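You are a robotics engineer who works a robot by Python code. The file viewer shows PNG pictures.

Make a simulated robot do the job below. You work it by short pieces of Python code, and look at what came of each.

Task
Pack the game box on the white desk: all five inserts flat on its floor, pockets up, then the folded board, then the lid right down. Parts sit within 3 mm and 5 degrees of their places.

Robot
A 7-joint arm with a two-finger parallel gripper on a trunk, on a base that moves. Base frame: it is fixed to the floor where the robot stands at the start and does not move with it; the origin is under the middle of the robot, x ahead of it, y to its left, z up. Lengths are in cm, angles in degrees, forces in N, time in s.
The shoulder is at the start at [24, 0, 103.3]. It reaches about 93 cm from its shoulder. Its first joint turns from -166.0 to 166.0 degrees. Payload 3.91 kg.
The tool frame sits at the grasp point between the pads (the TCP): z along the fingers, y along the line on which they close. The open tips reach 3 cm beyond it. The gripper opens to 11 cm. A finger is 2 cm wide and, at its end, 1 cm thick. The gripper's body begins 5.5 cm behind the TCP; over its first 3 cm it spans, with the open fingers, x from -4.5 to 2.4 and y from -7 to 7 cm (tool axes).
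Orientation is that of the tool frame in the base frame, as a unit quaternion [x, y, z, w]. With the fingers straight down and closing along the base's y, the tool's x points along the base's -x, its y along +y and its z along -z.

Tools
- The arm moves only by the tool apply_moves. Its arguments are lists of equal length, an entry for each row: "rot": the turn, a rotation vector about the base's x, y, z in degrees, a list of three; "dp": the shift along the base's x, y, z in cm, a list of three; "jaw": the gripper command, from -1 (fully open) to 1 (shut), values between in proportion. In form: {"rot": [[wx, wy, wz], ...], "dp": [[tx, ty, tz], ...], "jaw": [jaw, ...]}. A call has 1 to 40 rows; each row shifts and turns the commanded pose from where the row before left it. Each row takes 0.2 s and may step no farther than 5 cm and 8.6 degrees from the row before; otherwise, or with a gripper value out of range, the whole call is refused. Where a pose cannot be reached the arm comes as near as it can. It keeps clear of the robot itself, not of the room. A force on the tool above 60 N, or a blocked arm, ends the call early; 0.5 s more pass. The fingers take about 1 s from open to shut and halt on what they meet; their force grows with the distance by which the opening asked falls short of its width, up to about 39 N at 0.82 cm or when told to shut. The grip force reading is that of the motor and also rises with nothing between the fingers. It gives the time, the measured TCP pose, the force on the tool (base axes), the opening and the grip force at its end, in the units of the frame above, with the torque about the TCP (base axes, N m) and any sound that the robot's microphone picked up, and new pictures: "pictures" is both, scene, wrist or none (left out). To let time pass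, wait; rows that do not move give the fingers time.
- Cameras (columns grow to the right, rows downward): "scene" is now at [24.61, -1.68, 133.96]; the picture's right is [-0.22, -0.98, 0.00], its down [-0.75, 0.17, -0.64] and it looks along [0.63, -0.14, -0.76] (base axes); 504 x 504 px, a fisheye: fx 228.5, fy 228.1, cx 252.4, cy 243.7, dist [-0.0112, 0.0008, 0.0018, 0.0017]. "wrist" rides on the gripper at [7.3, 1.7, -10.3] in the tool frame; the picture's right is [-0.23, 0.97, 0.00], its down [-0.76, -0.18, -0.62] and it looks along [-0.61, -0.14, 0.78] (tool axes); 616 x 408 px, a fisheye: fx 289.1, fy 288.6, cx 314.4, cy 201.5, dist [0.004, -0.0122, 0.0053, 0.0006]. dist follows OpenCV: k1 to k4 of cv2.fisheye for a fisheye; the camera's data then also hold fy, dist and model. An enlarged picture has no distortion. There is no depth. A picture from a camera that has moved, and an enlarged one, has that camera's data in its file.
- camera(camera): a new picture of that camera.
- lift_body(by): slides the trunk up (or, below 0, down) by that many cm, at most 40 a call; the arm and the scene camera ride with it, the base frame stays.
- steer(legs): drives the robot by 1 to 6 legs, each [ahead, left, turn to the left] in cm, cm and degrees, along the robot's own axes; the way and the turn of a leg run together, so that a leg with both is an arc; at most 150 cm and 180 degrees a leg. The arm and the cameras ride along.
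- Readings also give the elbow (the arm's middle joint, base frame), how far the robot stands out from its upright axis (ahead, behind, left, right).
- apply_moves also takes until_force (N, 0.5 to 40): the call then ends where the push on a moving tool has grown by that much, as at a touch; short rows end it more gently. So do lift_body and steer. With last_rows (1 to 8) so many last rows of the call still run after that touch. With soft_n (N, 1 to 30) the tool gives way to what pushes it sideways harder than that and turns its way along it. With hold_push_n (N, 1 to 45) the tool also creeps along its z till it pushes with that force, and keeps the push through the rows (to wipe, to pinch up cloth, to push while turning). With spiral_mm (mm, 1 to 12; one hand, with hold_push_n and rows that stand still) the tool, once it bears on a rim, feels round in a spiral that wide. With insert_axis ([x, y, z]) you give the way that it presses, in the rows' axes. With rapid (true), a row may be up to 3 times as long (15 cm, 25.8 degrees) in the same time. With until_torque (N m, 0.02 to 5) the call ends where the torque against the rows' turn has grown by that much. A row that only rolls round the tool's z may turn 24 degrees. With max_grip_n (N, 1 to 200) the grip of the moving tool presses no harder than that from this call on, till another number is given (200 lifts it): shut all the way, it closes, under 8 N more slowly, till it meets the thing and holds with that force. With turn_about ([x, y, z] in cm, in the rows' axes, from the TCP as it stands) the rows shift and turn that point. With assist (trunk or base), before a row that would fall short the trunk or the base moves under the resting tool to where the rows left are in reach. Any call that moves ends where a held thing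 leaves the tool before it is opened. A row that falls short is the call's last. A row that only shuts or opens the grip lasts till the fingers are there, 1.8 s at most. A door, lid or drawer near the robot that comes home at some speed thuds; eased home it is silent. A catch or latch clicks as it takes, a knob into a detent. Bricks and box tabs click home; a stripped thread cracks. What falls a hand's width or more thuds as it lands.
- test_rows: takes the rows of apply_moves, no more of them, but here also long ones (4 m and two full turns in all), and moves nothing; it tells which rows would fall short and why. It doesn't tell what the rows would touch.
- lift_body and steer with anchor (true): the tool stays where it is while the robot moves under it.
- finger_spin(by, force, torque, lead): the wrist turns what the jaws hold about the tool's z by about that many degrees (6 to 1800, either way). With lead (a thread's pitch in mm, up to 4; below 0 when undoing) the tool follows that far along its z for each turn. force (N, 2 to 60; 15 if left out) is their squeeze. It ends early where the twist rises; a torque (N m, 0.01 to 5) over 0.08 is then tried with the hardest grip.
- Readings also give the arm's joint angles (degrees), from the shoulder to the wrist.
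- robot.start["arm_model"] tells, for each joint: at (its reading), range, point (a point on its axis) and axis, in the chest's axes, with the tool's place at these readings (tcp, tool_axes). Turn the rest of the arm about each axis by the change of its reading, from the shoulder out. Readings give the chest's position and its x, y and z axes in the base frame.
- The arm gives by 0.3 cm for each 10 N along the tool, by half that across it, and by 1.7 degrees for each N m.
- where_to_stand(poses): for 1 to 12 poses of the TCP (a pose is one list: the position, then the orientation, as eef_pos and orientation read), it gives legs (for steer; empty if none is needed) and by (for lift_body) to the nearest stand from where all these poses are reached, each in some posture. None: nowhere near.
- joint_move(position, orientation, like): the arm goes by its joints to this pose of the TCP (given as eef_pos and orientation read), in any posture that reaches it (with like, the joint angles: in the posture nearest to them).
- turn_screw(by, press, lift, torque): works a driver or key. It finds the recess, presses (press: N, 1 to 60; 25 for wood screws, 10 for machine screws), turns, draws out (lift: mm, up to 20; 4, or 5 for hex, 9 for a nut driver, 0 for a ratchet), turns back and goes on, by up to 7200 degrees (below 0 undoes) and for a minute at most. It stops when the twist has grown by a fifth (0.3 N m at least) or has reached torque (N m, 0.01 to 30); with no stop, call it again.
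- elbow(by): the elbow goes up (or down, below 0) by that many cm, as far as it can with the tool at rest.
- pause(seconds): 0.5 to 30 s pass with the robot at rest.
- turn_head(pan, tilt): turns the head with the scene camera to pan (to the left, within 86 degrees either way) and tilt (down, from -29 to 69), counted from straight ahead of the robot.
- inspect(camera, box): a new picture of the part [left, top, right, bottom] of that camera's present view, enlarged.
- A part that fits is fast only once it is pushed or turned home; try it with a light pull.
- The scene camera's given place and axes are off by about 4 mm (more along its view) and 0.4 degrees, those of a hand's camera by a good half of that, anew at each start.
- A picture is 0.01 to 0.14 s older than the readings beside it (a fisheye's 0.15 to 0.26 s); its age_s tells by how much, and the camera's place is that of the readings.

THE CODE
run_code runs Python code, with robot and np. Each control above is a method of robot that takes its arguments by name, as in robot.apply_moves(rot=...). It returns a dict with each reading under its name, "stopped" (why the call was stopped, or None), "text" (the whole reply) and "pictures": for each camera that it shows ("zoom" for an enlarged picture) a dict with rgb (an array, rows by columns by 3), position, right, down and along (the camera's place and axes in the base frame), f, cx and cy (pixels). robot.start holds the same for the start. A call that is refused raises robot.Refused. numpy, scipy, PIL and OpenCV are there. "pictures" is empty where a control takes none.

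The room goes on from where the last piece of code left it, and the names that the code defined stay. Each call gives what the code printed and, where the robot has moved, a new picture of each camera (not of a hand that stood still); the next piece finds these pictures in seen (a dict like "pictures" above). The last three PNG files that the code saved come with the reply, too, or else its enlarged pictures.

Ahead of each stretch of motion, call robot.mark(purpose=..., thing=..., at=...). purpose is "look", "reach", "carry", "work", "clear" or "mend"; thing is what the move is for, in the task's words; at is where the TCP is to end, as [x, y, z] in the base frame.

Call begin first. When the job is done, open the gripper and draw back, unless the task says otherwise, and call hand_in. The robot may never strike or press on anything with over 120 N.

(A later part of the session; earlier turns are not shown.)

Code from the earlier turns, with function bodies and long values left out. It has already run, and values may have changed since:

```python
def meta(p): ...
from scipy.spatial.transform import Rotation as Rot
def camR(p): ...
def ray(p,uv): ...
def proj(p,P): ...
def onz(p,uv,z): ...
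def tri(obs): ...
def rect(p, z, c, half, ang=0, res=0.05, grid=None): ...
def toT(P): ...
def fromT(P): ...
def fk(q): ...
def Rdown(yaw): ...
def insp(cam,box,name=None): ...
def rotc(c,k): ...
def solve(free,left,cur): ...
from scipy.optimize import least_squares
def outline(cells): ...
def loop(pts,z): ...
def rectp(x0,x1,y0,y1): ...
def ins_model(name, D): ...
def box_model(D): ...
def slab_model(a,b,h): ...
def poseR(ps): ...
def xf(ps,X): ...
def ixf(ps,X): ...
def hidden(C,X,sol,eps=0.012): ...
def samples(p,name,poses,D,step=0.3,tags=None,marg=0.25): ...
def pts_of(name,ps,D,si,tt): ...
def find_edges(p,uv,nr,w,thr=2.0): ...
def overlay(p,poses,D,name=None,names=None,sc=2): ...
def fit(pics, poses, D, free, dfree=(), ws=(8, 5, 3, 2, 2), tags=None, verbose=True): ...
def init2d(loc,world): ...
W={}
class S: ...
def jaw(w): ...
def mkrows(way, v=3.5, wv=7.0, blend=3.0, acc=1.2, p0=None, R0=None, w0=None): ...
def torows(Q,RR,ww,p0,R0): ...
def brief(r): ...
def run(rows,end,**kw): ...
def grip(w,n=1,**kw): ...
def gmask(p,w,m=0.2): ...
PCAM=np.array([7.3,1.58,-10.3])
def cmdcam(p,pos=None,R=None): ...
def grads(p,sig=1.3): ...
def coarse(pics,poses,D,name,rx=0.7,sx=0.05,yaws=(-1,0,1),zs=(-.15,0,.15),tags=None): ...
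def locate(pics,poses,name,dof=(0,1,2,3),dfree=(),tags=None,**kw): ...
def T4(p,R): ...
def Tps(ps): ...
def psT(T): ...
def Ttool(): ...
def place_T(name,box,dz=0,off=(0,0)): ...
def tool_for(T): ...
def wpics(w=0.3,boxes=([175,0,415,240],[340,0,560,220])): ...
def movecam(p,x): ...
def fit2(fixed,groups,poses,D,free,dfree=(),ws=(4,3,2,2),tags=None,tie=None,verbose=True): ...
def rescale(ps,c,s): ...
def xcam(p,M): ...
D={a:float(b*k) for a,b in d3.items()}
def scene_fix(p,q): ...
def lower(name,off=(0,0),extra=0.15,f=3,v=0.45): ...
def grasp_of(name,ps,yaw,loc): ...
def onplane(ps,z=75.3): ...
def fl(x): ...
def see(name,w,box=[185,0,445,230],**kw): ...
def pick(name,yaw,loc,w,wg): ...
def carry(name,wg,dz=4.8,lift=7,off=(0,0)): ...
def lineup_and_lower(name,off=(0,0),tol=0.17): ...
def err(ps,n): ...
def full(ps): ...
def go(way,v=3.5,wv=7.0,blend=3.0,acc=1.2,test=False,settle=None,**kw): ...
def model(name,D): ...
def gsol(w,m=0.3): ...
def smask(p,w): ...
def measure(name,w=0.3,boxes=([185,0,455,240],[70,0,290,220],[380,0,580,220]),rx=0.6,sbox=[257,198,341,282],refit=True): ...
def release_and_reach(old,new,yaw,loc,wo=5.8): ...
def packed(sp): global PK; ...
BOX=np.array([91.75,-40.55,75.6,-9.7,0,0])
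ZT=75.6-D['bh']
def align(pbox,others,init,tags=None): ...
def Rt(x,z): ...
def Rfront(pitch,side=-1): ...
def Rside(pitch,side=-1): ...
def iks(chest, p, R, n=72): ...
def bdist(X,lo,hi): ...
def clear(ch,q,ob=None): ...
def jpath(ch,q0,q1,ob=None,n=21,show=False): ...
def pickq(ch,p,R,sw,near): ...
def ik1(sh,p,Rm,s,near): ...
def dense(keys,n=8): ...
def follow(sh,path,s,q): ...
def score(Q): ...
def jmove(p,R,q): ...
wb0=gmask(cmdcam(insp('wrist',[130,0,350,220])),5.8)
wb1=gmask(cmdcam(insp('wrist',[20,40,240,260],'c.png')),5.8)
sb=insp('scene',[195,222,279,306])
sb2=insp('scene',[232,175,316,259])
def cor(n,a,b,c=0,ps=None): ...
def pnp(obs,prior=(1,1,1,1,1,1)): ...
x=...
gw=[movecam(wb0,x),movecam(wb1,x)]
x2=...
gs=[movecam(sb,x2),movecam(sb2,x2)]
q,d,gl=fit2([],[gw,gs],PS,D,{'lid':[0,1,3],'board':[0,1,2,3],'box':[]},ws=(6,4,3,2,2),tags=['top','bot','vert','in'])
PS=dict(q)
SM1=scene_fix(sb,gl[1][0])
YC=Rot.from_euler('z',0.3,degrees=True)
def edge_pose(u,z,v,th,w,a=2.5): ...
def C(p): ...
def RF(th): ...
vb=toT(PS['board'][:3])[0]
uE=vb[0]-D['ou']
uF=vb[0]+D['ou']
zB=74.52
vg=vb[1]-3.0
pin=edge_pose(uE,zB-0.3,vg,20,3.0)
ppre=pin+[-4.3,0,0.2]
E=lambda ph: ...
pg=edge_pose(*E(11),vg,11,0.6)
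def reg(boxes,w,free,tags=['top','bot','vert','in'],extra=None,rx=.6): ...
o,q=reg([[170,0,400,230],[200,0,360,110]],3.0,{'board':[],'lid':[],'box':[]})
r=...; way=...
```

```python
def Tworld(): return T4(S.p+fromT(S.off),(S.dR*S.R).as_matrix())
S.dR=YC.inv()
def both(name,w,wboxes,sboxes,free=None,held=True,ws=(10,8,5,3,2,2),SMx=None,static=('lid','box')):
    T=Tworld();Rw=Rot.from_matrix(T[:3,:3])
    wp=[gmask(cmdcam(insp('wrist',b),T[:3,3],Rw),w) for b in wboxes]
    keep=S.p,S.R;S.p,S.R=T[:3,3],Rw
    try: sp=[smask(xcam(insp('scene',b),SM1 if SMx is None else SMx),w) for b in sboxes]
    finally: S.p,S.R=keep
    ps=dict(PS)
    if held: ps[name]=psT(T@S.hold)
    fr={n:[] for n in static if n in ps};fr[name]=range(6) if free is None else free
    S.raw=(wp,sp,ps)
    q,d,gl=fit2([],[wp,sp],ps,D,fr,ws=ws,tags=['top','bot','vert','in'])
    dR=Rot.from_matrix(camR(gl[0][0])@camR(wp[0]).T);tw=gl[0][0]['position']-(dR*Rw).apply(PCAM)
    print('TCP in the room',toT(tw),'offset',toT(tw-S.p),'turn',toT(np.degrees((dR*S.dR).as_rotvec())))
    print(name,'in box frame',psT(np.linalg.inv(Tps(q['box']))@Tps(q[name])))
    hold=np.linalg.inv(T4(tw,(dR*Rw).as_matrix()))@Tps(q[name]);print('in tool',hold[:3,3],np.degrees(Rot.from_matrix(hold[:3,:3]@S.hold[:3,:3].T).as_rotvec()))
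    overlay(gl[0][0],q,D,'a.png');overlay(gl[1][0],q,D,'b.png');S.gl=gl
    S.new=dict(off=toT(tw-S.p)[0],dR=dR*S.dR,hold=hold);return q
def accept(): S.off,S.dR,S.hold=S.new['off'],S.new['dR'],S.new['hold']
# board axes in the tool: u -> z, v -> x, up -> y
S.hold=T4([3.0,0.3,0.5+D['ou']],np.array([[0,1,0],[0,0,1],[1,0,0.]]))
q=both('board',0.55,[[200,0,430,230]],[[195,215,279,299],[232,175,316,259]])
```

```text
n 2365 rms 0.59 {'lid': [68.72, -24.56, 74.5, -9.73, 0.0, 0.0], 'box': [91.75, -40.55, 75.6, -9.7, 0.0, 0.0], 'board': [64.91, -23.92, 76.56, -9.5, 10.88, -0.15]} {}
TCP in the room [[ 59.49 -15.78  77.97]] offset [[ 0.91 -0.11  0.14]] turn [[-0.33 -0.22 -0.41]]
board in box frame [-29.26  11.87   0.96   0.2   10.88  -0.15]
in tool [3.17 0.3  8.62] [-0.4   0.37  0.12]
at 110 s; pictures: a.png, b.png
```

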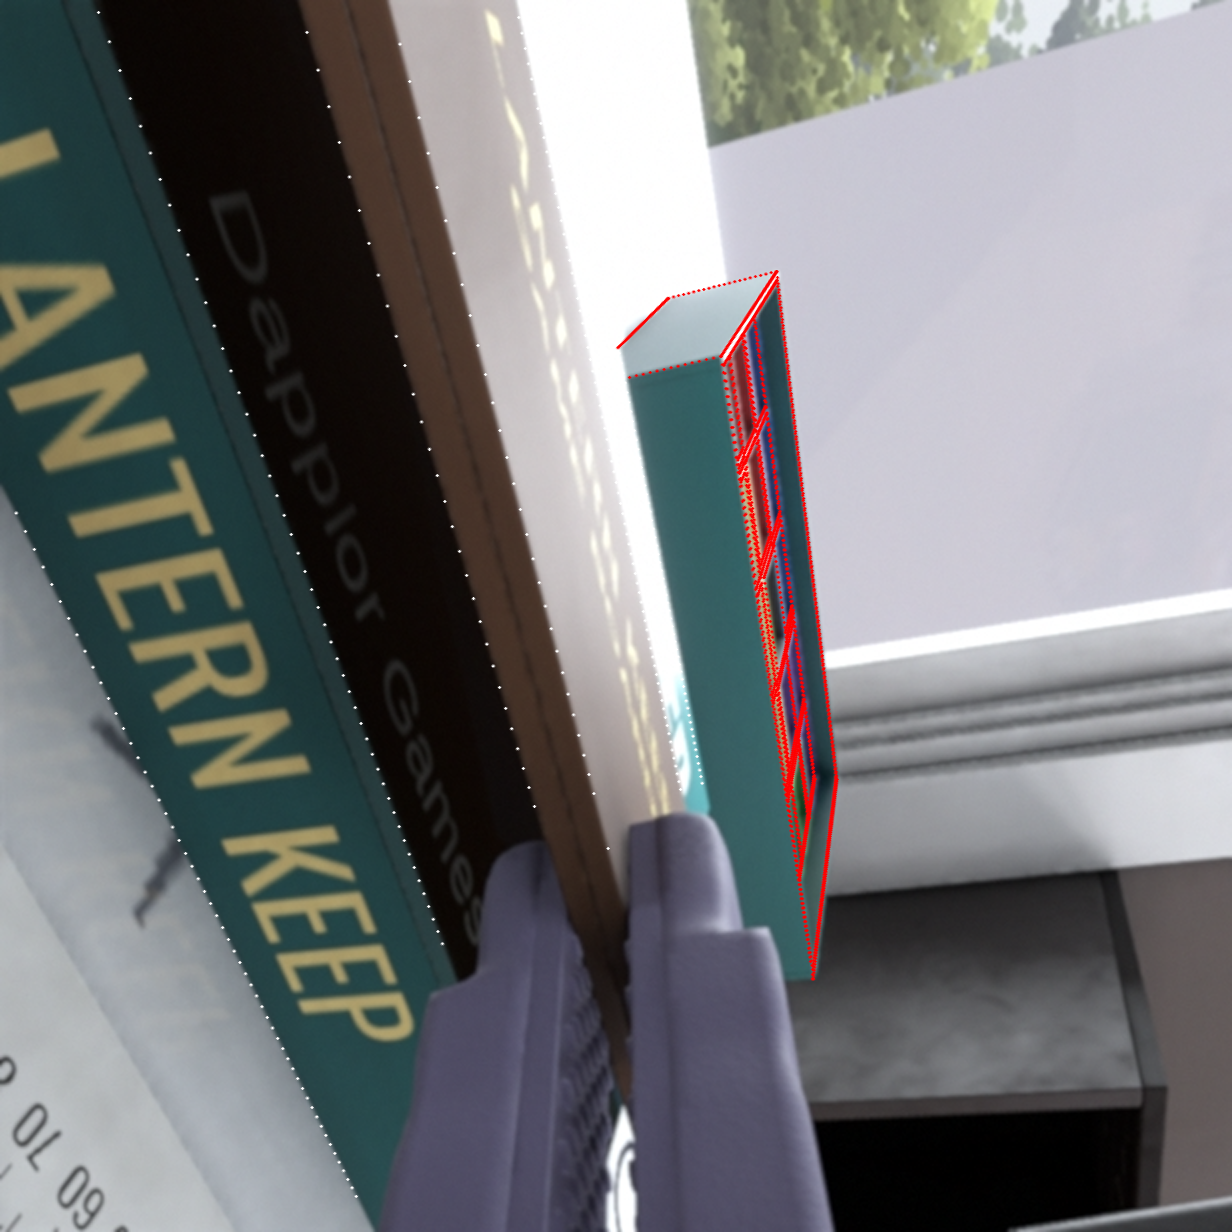

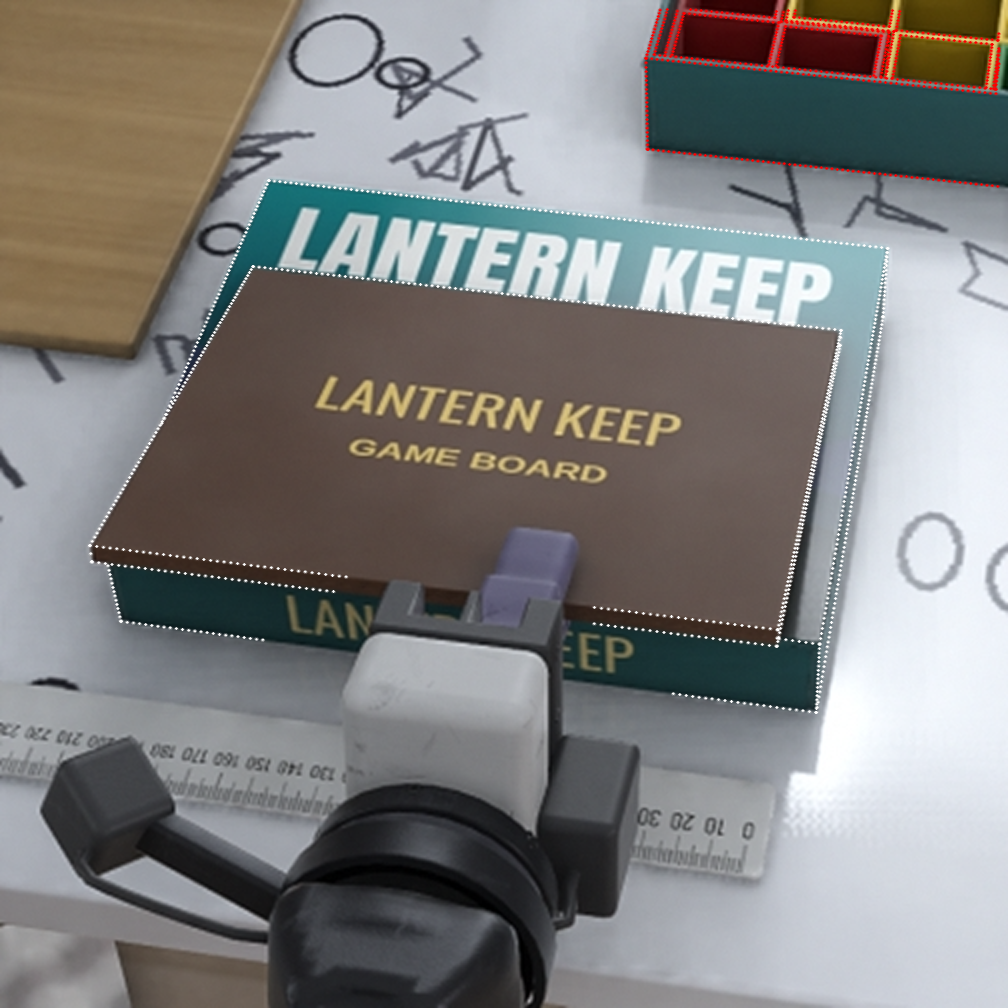

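```python
accept()
ZI=-D['bh']+D['fl']+D['h']
def board_T(uf,dz,th,v=0): return Tps(PS['box'])@Tps([uf,v,ZI+dz,0,th,0])@Tps([-D['ou'],0,D['oh'],0,0,0])
def cmd_for(T):
    M=T@np.linalg.inv(S.hold);return M[:3,3]-fromT(S.off),S.dR.inv()*Rot.from_matrix(M[:3,:3])
p,R=cmd_for(board_T(4.65,2.2,14));print(toT(p))
way=[(S.p+[0,0,5.5],None,0),(p+[0,0,2.2],R,0),(p,R,0)]
go(way,v=2.5,test=True)
robot.mark(purpose='carry',thing='folded board',at=fl(p-[0,0,2.2]))
r=go(way,v=2.5,acc=0.6,blend=2.5)
q=both('board',0.55,[[170,0,400,230]],[[232,175,316,259],[195,215,279,299]],ws=(14,10,8,5,3,2,2))
```

```text
[[ 84.97 -27.52  81.02]]
18 every row is in reach
t 114.3 stop: None | pos [78.95, -41.36, 81.14] err [-0.17  0.08  0.12] rot err [-0.03 -0.13  0.06] 
   F [-0.3, 0.6, -1.4] M [-0.03, 0.13, -0.01] w 0.51 gf 38.8 q [-37.2, 75.3, 100.4, 86.9, 4.8, -41.9, 0.0] elbow [35.22, -12.61, 93.8] {"joints allow a turn about the tool's z of": [230.0, -360.0]}
n 889 rms 0.56 {'lid': [68.72, -24.56, 74.5, -9.73, 0.0, 0.0], 'box': [91.75, -40.55, 75.6, -9.7, 0.0, 0.0], 'board': [88.3, -40.08, 79.74, -10.97, 10.65, -0.79]} {}
TCP in the room [[ 84.06 -39.72  81.65]] offset [[ -0.91 -12.2    0.63]] turn [[-1.61 -2.83 -2.46]]
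board in box frame [-3.48 -0.12  4.14 -1.27 10.65 -0.79]
in tool [15.53  0.37  9.21] [-0.74  1.02  0.27]
at 114 s; pictures: scene, wrist, a.png, b.png
```

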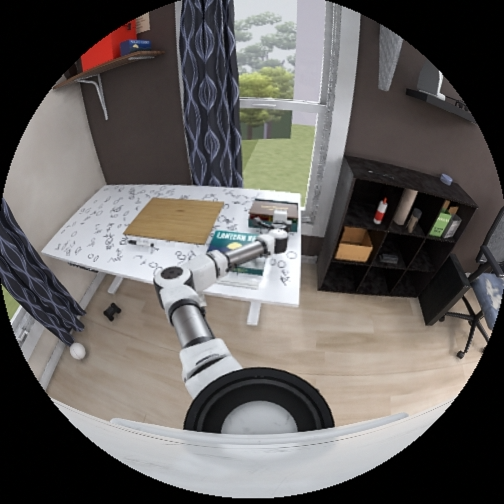

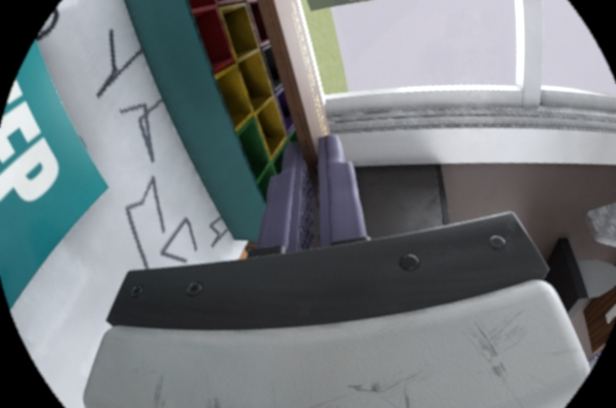

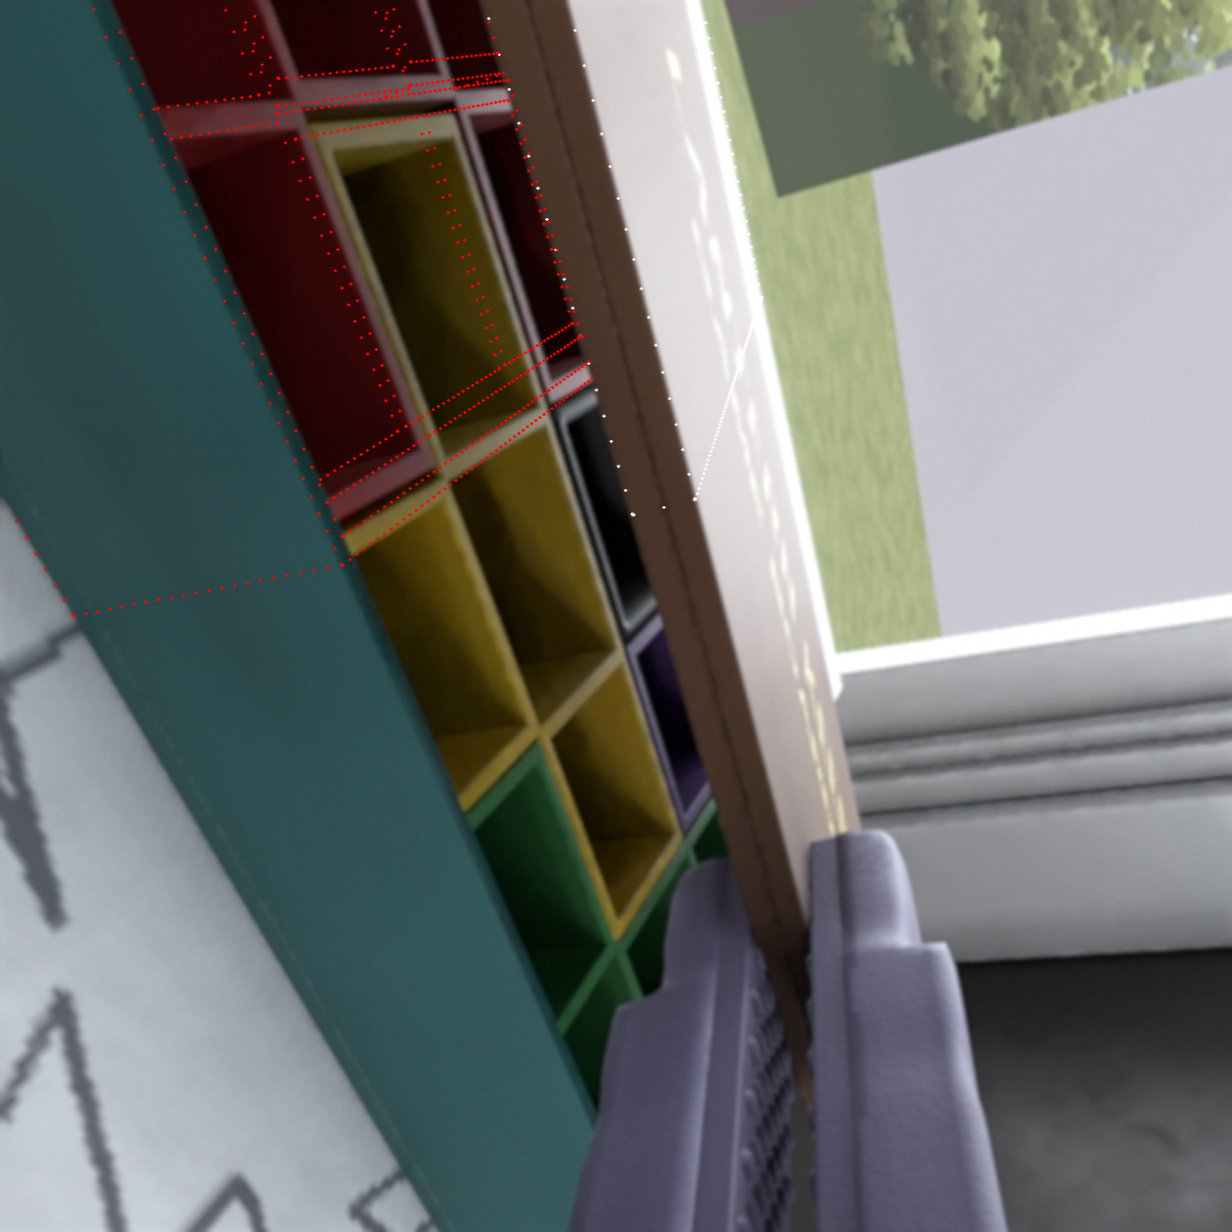

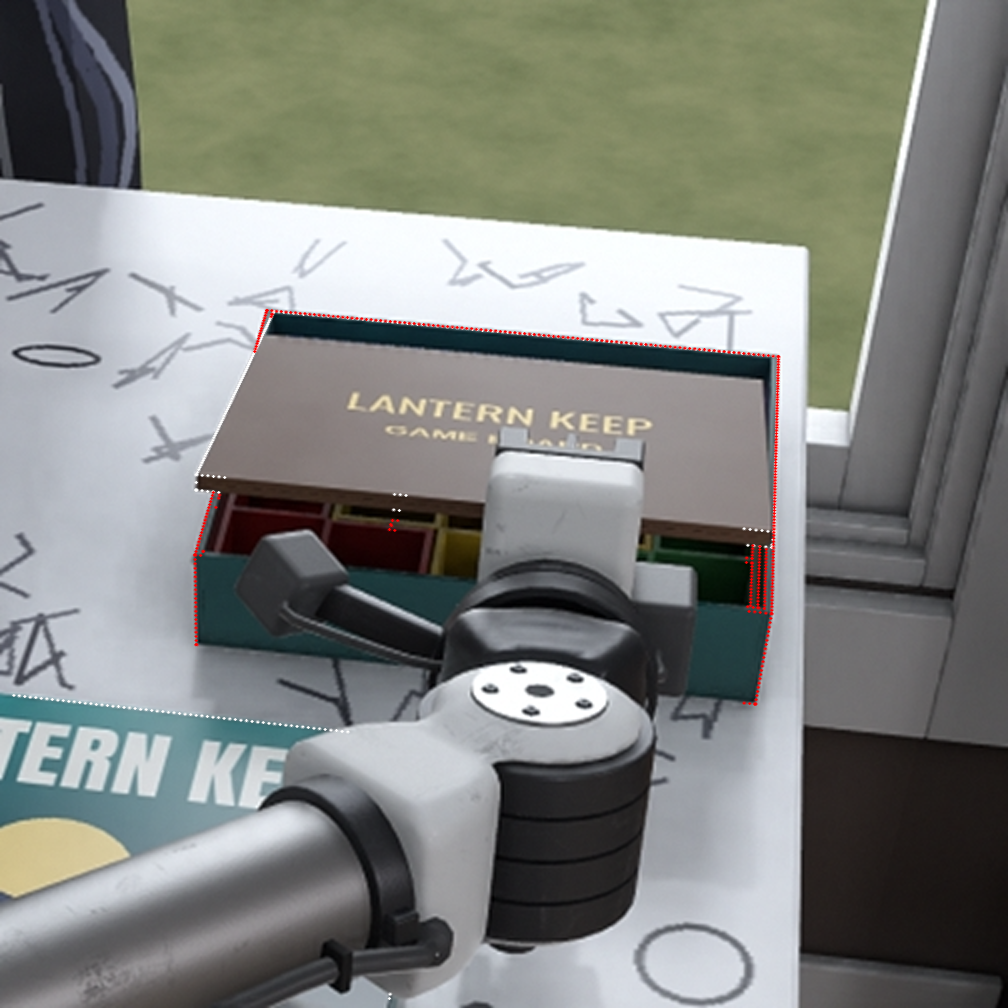

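```python
def gsol(w,m=0.25):
    sol=[[[-2.8,-7.3,-12],[2.8,7.3,-5.2]],[[-4.2,-4,-24],[4.2,4,-11]],[[-5,-2.6,-12],[0,2.6,-6.5]],[[6,0,-14],[10.3,4,-9.2]],[[0,0,-16],[7,2.5,-11.5]]]
    for s in (1,-1):
        for x,t,z0,z1 in [(1+m,1.0+m,0,3+m),(1.1+m,1.5+m,-5.5,0.6)]:
            y=sorted([s*(w/2-m),s*(w/2+t)]);sol.append([[-x,y[0],z0],[x,y[1],z1]])
    return np.array(sol)
def fit2(fixed,groups,poses,D,free,dfree=(),ws=(4,3,2,2),tags=None,verbose=True,damp=6.0):
    poses={k:np.array(v,float) for k,v in poses.items()};D=dict(D);groups=[list(g) for g in groups]
    def unpack(x):
        ps={k:v.copy() for k,v in poses.items()};d=dict(D);c=0
        for n,ix in free.items(): ix=list(ix);ps[n][ix]=x[c:c+len(ix)];c+=len(ix)
        for k in dfree: d[k]=x[c];c+=1
        pl=list(fixed);gl=[]
        for g in groups: gl.append([movecam(p,x[c:c+6]) for p in g]);pl+=gl[-1];c+=6
        return ps,d,pl,gl
    for w in ws:
        obs=[]
        for k,p in enumerate(list(fixed)+sum(groups,[])):
            for n in free:
                si,tt=samples(p,n,poses,D,tags=tags)
                if len(si)==0: continue
                uv=proj(p,pts_of(n,poses[n],D,si,tt));tg=proj(p,pts_of(n,poses[n],D,si,tt+1e-3))-uv;tg/=np.linalg.norm(tg,axis=1)[:,None];nr=np.stack([-tg[:,1],tg[:,0]],1)
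                e,ok,g=find_edges(p,uv,nr,w)
                if ok.any(): obs.append((k,n,si[ok],tt[ok],e[ok],nr[ok],np.minimum(g[ok]/12,1)))
        x0=np.array([poses[n][i] for n,ix in free.items() for i in ix]+[D[k] for k in dfree]+[0.]*6*len(groups))
        def res(x):
            ps,d,pl,_=unpack(x)
            return np.concatenate([((proj(pl[k],pts_of(n,ps[n],d,si,tt))-e)*nr).sum(1)*wt for k,n,si,tt,e,nr,wt in obs]+[(x-x0)*damp/6]*36)
        s=least_squares(res,x0,loss='cauchy',f_scale=max(w/4,.5));poses,D,_,groups=unpack(s.x)
    if verbose: print('n',len(s.fun)-36*len(x0),'rms %.2f'%np.sqrt(np.mean(s.fun[:-36*len(x0)]**2)),{n:poses[n].round(2).tolist() for n in free if len(free[n])},{k:round(float(D[k]),3) for k in dfree})
    return poses,D,groups
def shiftcams(pics,ps,n,rx=.8):
    q=coarse(pics,ps,D,n,rx=rx,sx=.08,zs=np.arange(-.4,.41,.1),yaws=(0,));M=Tps(ps[n])@np.linalg.inv(Tps(q[n]));return [xcam(p,M) for p in pics],M
def both(name,w,wboxes,sboxes,free=None,held=True,ws=(6,5,3,2,2),static=('lid','box'),ref='box',dfree=(),pre=True):
    T=Tworld();Rw=Rot.from_matrix(T[:3,:3])
    wp=[gmask(cmdcam(insp('wrist',b),T[:3,3],Rw),w) for b in wboxes]
    keep=S.p,S.R;S.p,S.R=T[:3,3],Rw
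    try: sp=[smask(xcam(insp('scene',b),SM1),w) for b in sboxes]
    finally: S.p,S.R=keep
    ps=dict(PS)
    if held: ps[name]=psT(T@S.hold)
    w1=wp
    if pre:
        w1,M=shiftcams(wp,ps,ref)
        if held: ps[name]=psT(M@T@S.hold)
    fr={n:[] for n in static if n in ps};fr[name]=range(6) if free is None else free
    S.raw=(w1,sp,ps)
    q,d,gl=fit2([],[w1,sp],ps,D,fr,ws=ws,dfree=dfree)
    dR=Rot.from_matrix(camR(gl[0][0])@camR(wp[0]).T);tw=gl[0][0]['position']-(dR*Rw).apply(PCAM)
    print('TCP in the room',toT(tw),'offset',toT(tw-S.p),'turn',toT(np.degrees((dR*S.dR).as_rotvec())))
    print(name,'in box frame',psT(np.linalg.inv(Tps(q['box']))@Tps(q[name])))
    hold=np.linalg.inv(T4(tw,(dR*Rw).as_matrix()))@Tps(q[name]);print('in tool',hold[:3,3],np.degrees(Rot.from_matrix(hold[:3,:3]@S.hold[:3,:3].T).as_rotvec()))
    overlay(gl[0][0],q,d,'a.png');overlay(gl[1][0],q,d,'b.png');S.gl=gl;S.d=d
    S.new=dict(off=toT(tw-S.p)[0],dR=dR*S.dR,hold=hold);return q
q=both('board',0.55,[[170,0,400,230],[60,80,260,280]],[[232,175,316,259],[195,215,279,299]])
for a in (1,-1): print([ixf(q['box'],cor('board',a,b,1,q)) for b in (1,-1)])
```

```text
n 2012 rms 0.58 {'board': [87.73, -39.88, 79.58, -9.39, 14.12, -0.03]} {}
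TCP in the room [[ 85.3  -27.58  81.18]] offset [[ 0.33 -0.06  0.16]] turn [[-0.31  0.09 -0.29]]
board in box frame [-4.08 -0.02  3.98  0.31 14.12 -0.03]
in tool [3.08 0.46 8.03] [-0.19  0.18 -0.1 ]
[array([ 3.45, 10.1 ,  1.44]), array([  3.56, -10.06,   1.45])]
[array([-12.01,  10.01,   5.33]), array([-11.89, -10.15,   5.34])]
at 114 s; pictures: a.png, b.png
```

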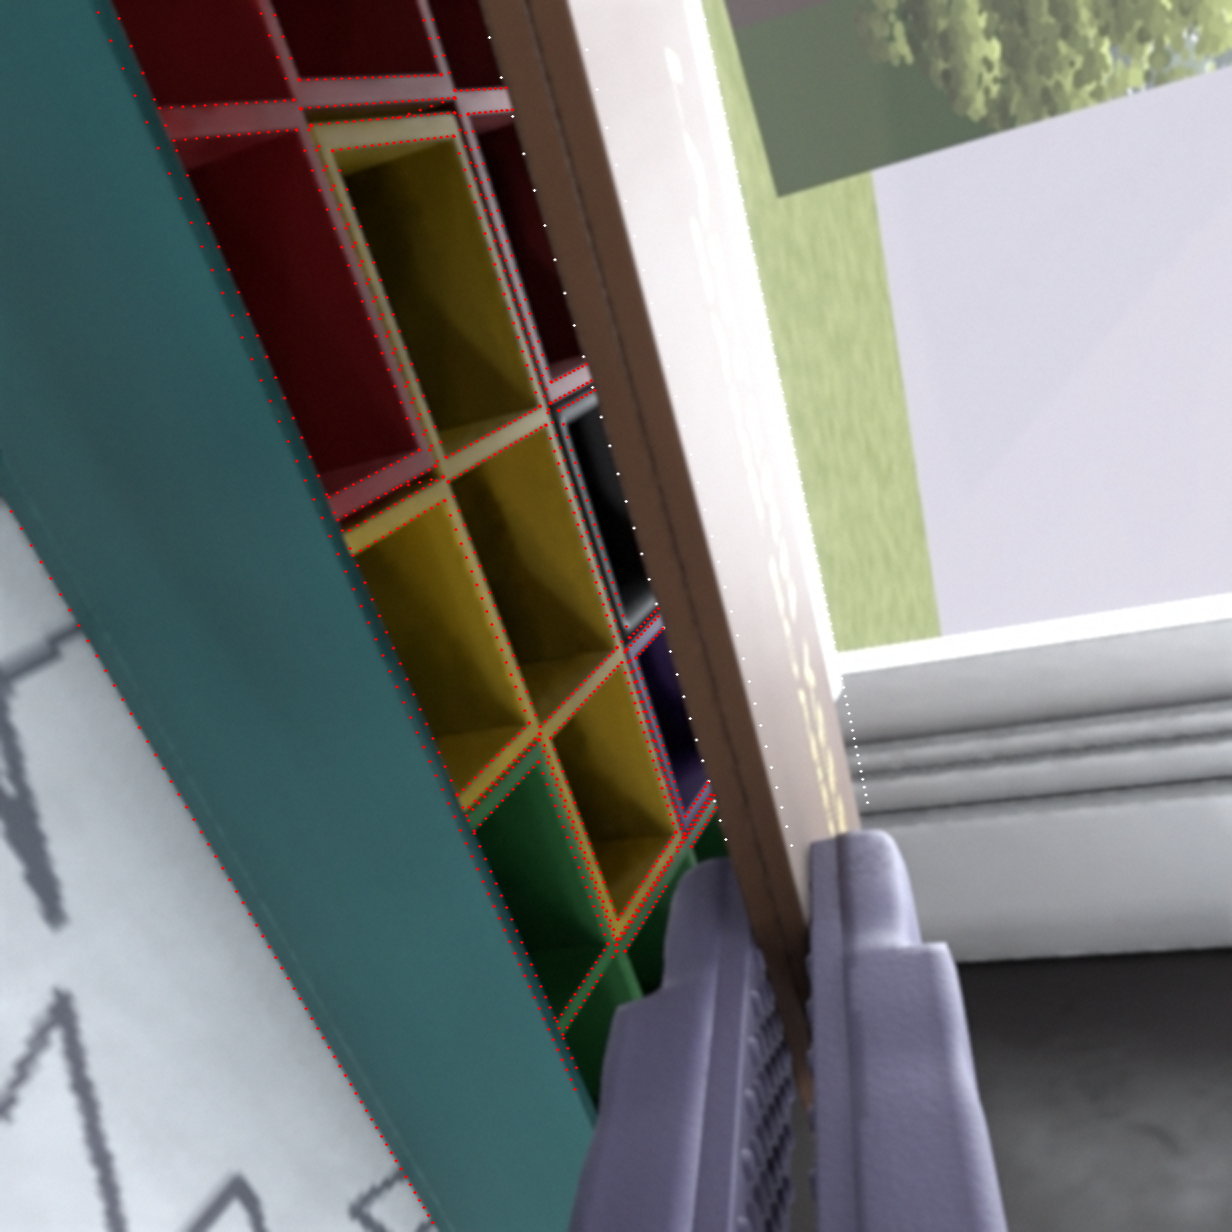

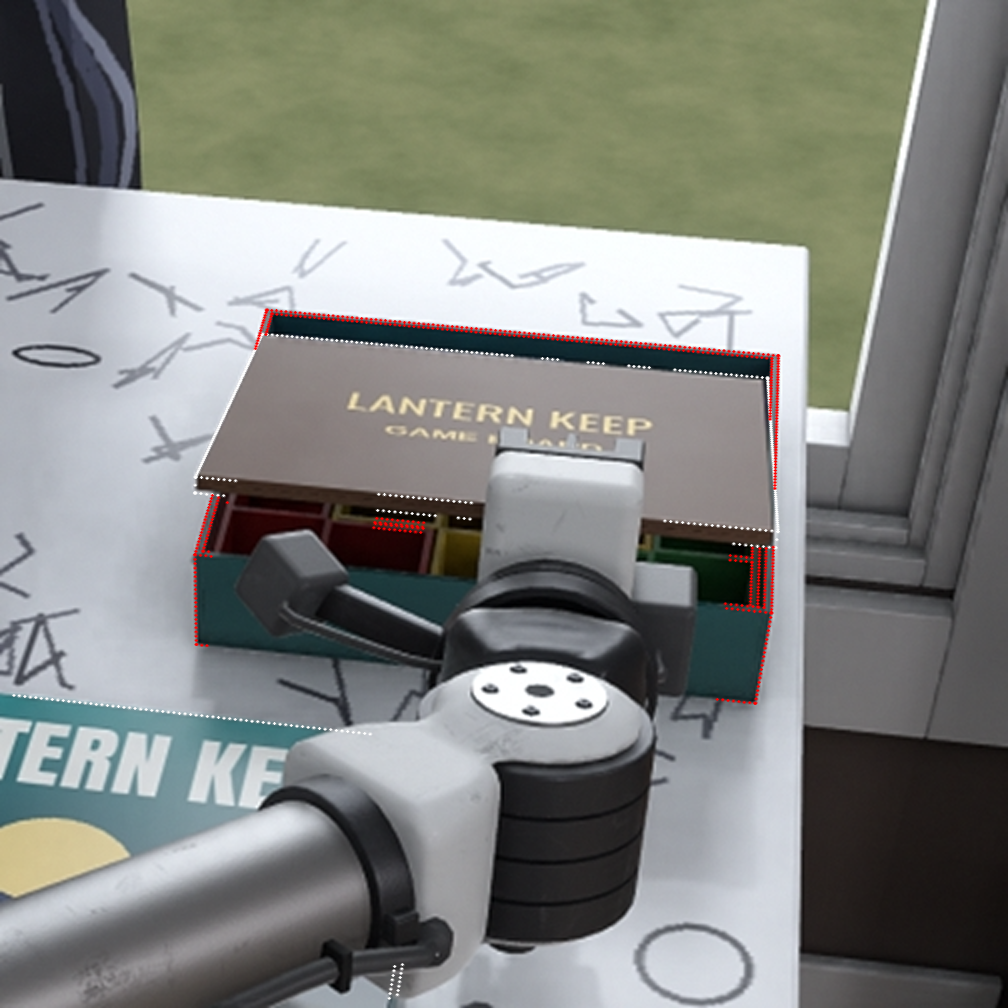

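```python
S.off,S.dR=S.new['off'],S.new['dR'];S.hold[0,3]=3.12
p,R=cmd_for(board_T(4.7,0.0,14))
r=go([(p+[0,0,1.5],R,0),(p,R,0)],v=0.45,acc=0.3,blend=0.4,until_force=3)
print(toT(S.p)+S.off)
wq=insp('wrist',[170,0,400,230],'a.png');sq=insp('scene',[232,175,316,259],'b.png')
```

```text
t 116.6 stop: None | pos [79.73, -41.54, 78.8] err [-0.02  0.    0.01] rot err [-0.04 -0.23  0.25] 
   F [0.2, -1.3, 0.0] M [-0.13, -0.1, 0.02] w 0.51 gf 38.7 q [-36.0, 72.2, 100.0, 83.1, 8.9, -40.0, -1.4] elbow [35.21, -13.46, 92.09] {"joints allow a turn about the tool's z of": [230.0, -360.0]}
[[ 85.94 -27.58  78.96]]
at 117 s; pictures: scene, wrist, a.png, b.png
```

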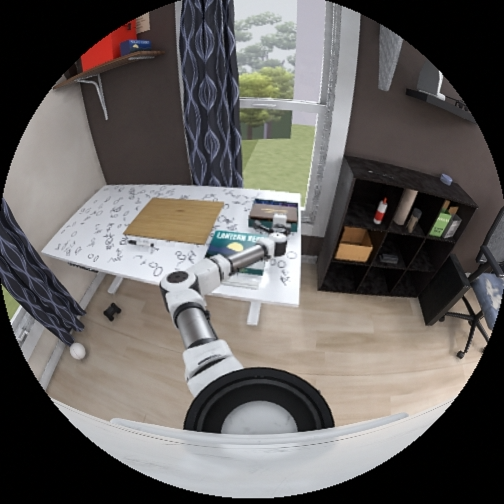

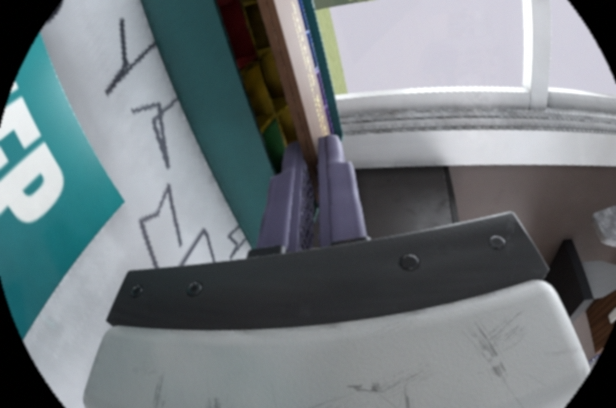

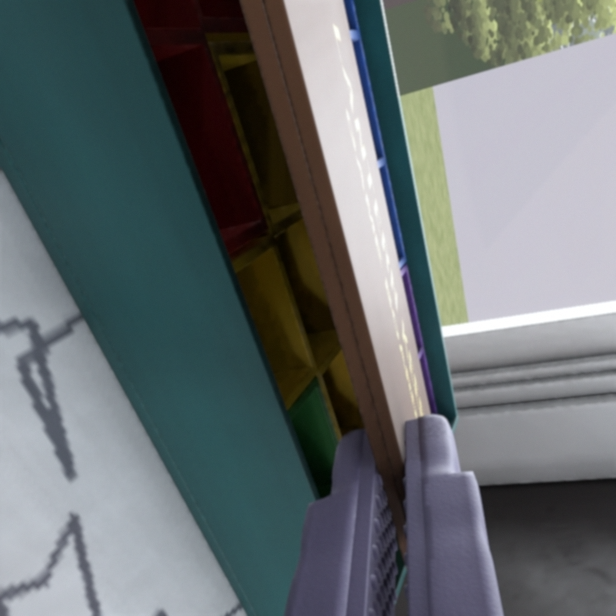

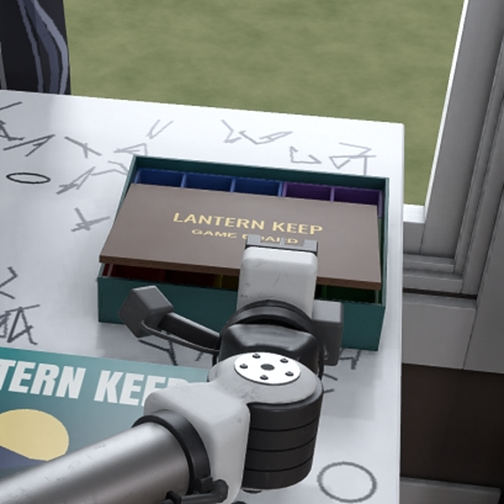

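```python
r=grip(7.0,n=2)
PS['board']=psT(board_T(4.6,0,4.4))
q=both('board',7.0,[[170,0,400,230],[60,80,260,280]],[[232,175,316,259],[195,215,279,299]],held=False,ws=(12,8,5,3,2,2))
for a in (1,-1): print([ixf(q['box'],cor('board',a,b,1,q)) for b in (1,-1)])
```

```text
t 117.8 stop: None | pos [79.75, -41.52, 78.75] err [ 0.    0.02 -0.04] rot err [-0.07 -0.11 -0.09] 
   F [-0.2, -0.5, -0.4] M [0.02, -0.01, 0.01] w 7.03 gf 0.1 q [-36.1, 72.2, 100.0, 83.0, 8.7, -39.4, -1.3] elbow [34.96, -13.3, 91.8] {'mean force': [0.14, 0.15, -0.15], "joints allow a turn about the tool's z of": [230.0, -360.0]}
n 1850 rms 0.58 {'board': [88.57, -39.88, 75.79, -9.81, 4.16, -0.07]} {}
TCP in the room [[ 86.01 -27.51  78.91]] offset [[0.41 0.01 0.11]] turn [[-0.49 -0.27 -0.33]]
board in box frame [-3.25  0.12  0.19 -0.11  4.16 -0.07]
in tool [ 3.19 -1.07  8.5 ] [-9.48 -0.06  0.18]
[array([ 4.67, 10.19, -1.  ]), array([ 4.64, -9.97, -0.98])]
[array([-11.22,  10.22,   0.15]), array([-11.26,  -9.94,   0.18])]
at 118 s; pictures: scene, wrist, a.png, b.png
```

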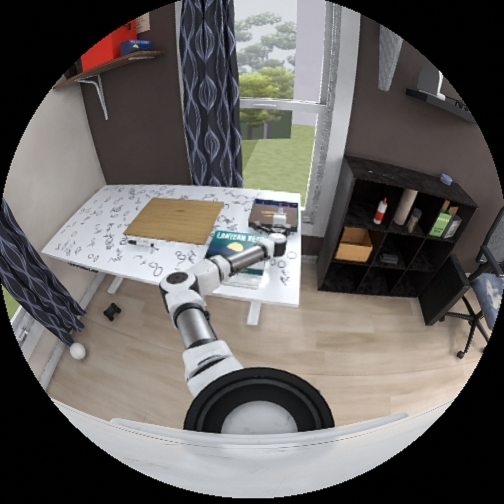

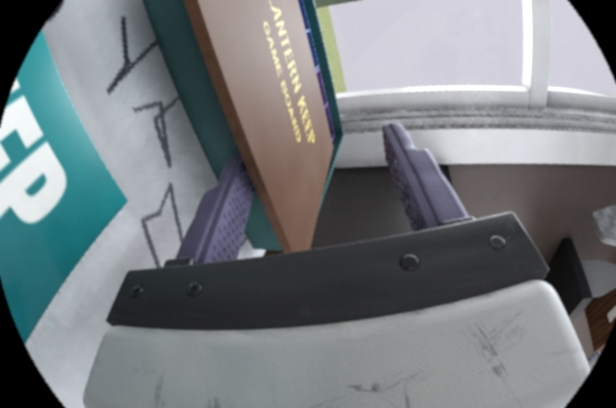

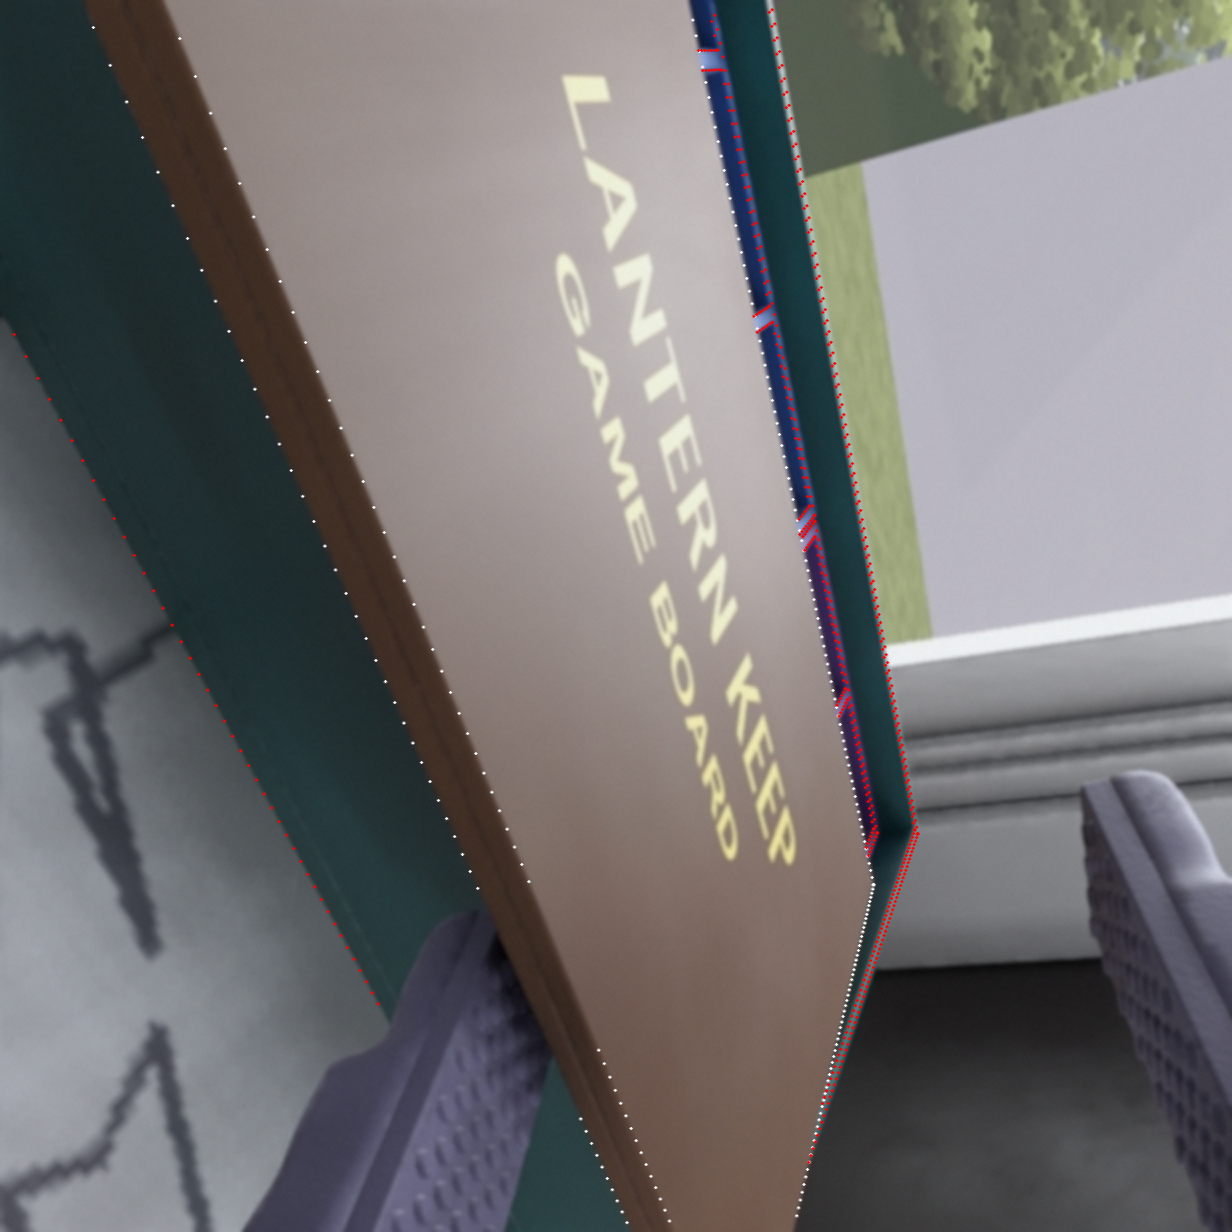

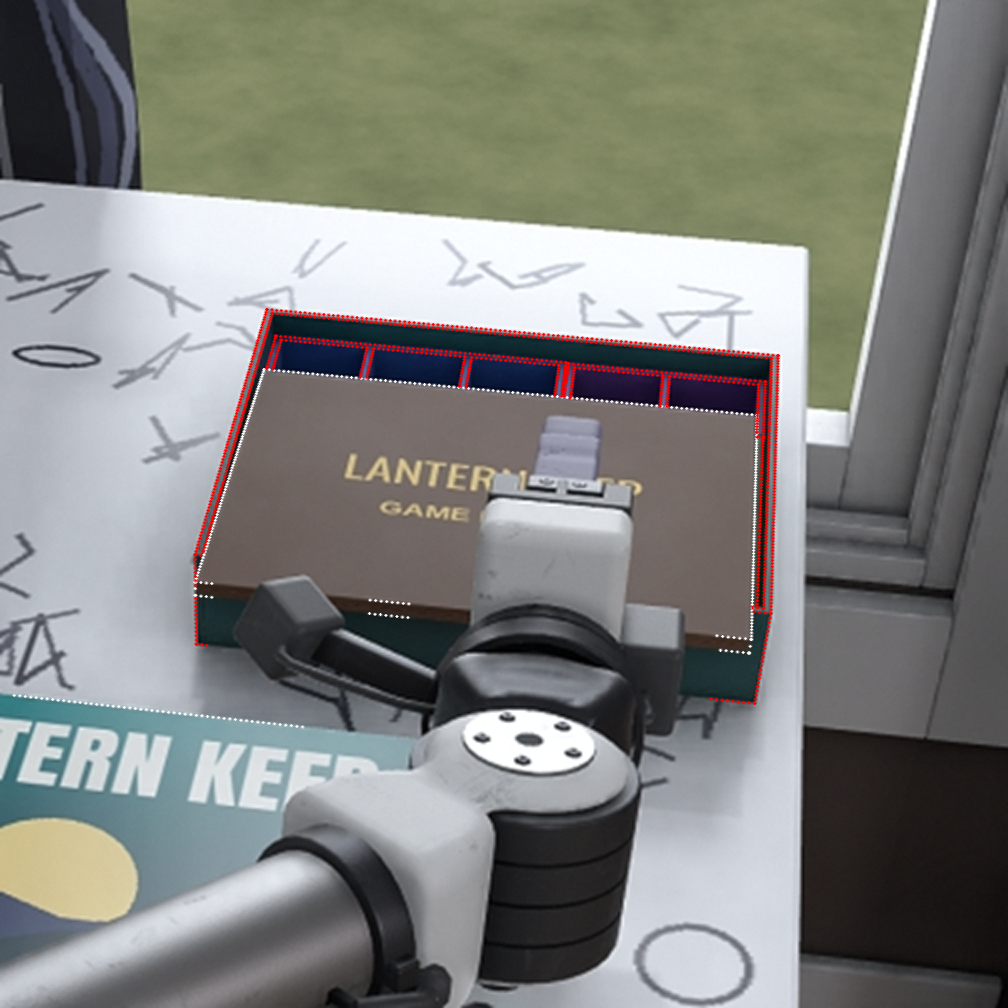

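```python
S.off=S.new['off'];PS['board']=q['board']
p0=S.p.copy();vc=toT(q['board'][:3])[0][1]-(toT(S.p)[0][1]+S.off[1])
robot.mark(purpose='work',thing='folded board',at=fl(p0+fromT([1.8,vc,1.94])))
r=go([(p0+fromT([-3.1,0,0]),None,7),(p0+fromT([-3.3,0.5,1.9]),None,7),(p0+fromT([-2.8,vc,1.94]),None,7)],v=1.3,acc=0.6,blend=0.7)
q=both('board',7.0,[[170,0,400,230],[60,80,260,280]],[[232,175,316,259],[195,215,279,299]],held=False,ws=(8,5,3,2,2))
print('lower pad tip',toT(S.p+fromT(S.new['off'])+(S.new['dR']*S.R).apply([0,-3.5,3])))
```

```text
t 119.7 stop: None | pos [77.57, -37.92, 80.77] err [0.06 0.08 0.04] rot err [-0.07 -0.11 -0.09] 
   F [-0.2, -0.1, -1.0] M [0.01, 0.01, 0.0] w 7.03 gf 0.0 q [-43.3, 74.8, 101.6, 91.0, 6.7, -40.0, -0.3] elbow [32.84, -9.54, 93.54] {"joints allow a turn about the tool's z of": [230.0, -360.0]}
n 1901 rms 0.58 {'board': [88.58, -39.86, 75.78, -9.89, 4.16, -0.11]} {}
TCP in the room [[ 83.12 -24.69  80.81]] offset [[ 0.31 -0.3   0.08]] turn [[-0.48 -0.25 -0.35]]
board in box frame [-3.24  0.15  0.18 -0.19  4.16 -0.11]
in tool [ 0.43 -2.23 11.8 ] [-9.5  -0.12  0.13]
lower pad tip [[ 85.18 -24.73  76.69]]
at 120 s; pictures: scene, wrist, a.png, b.png
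```

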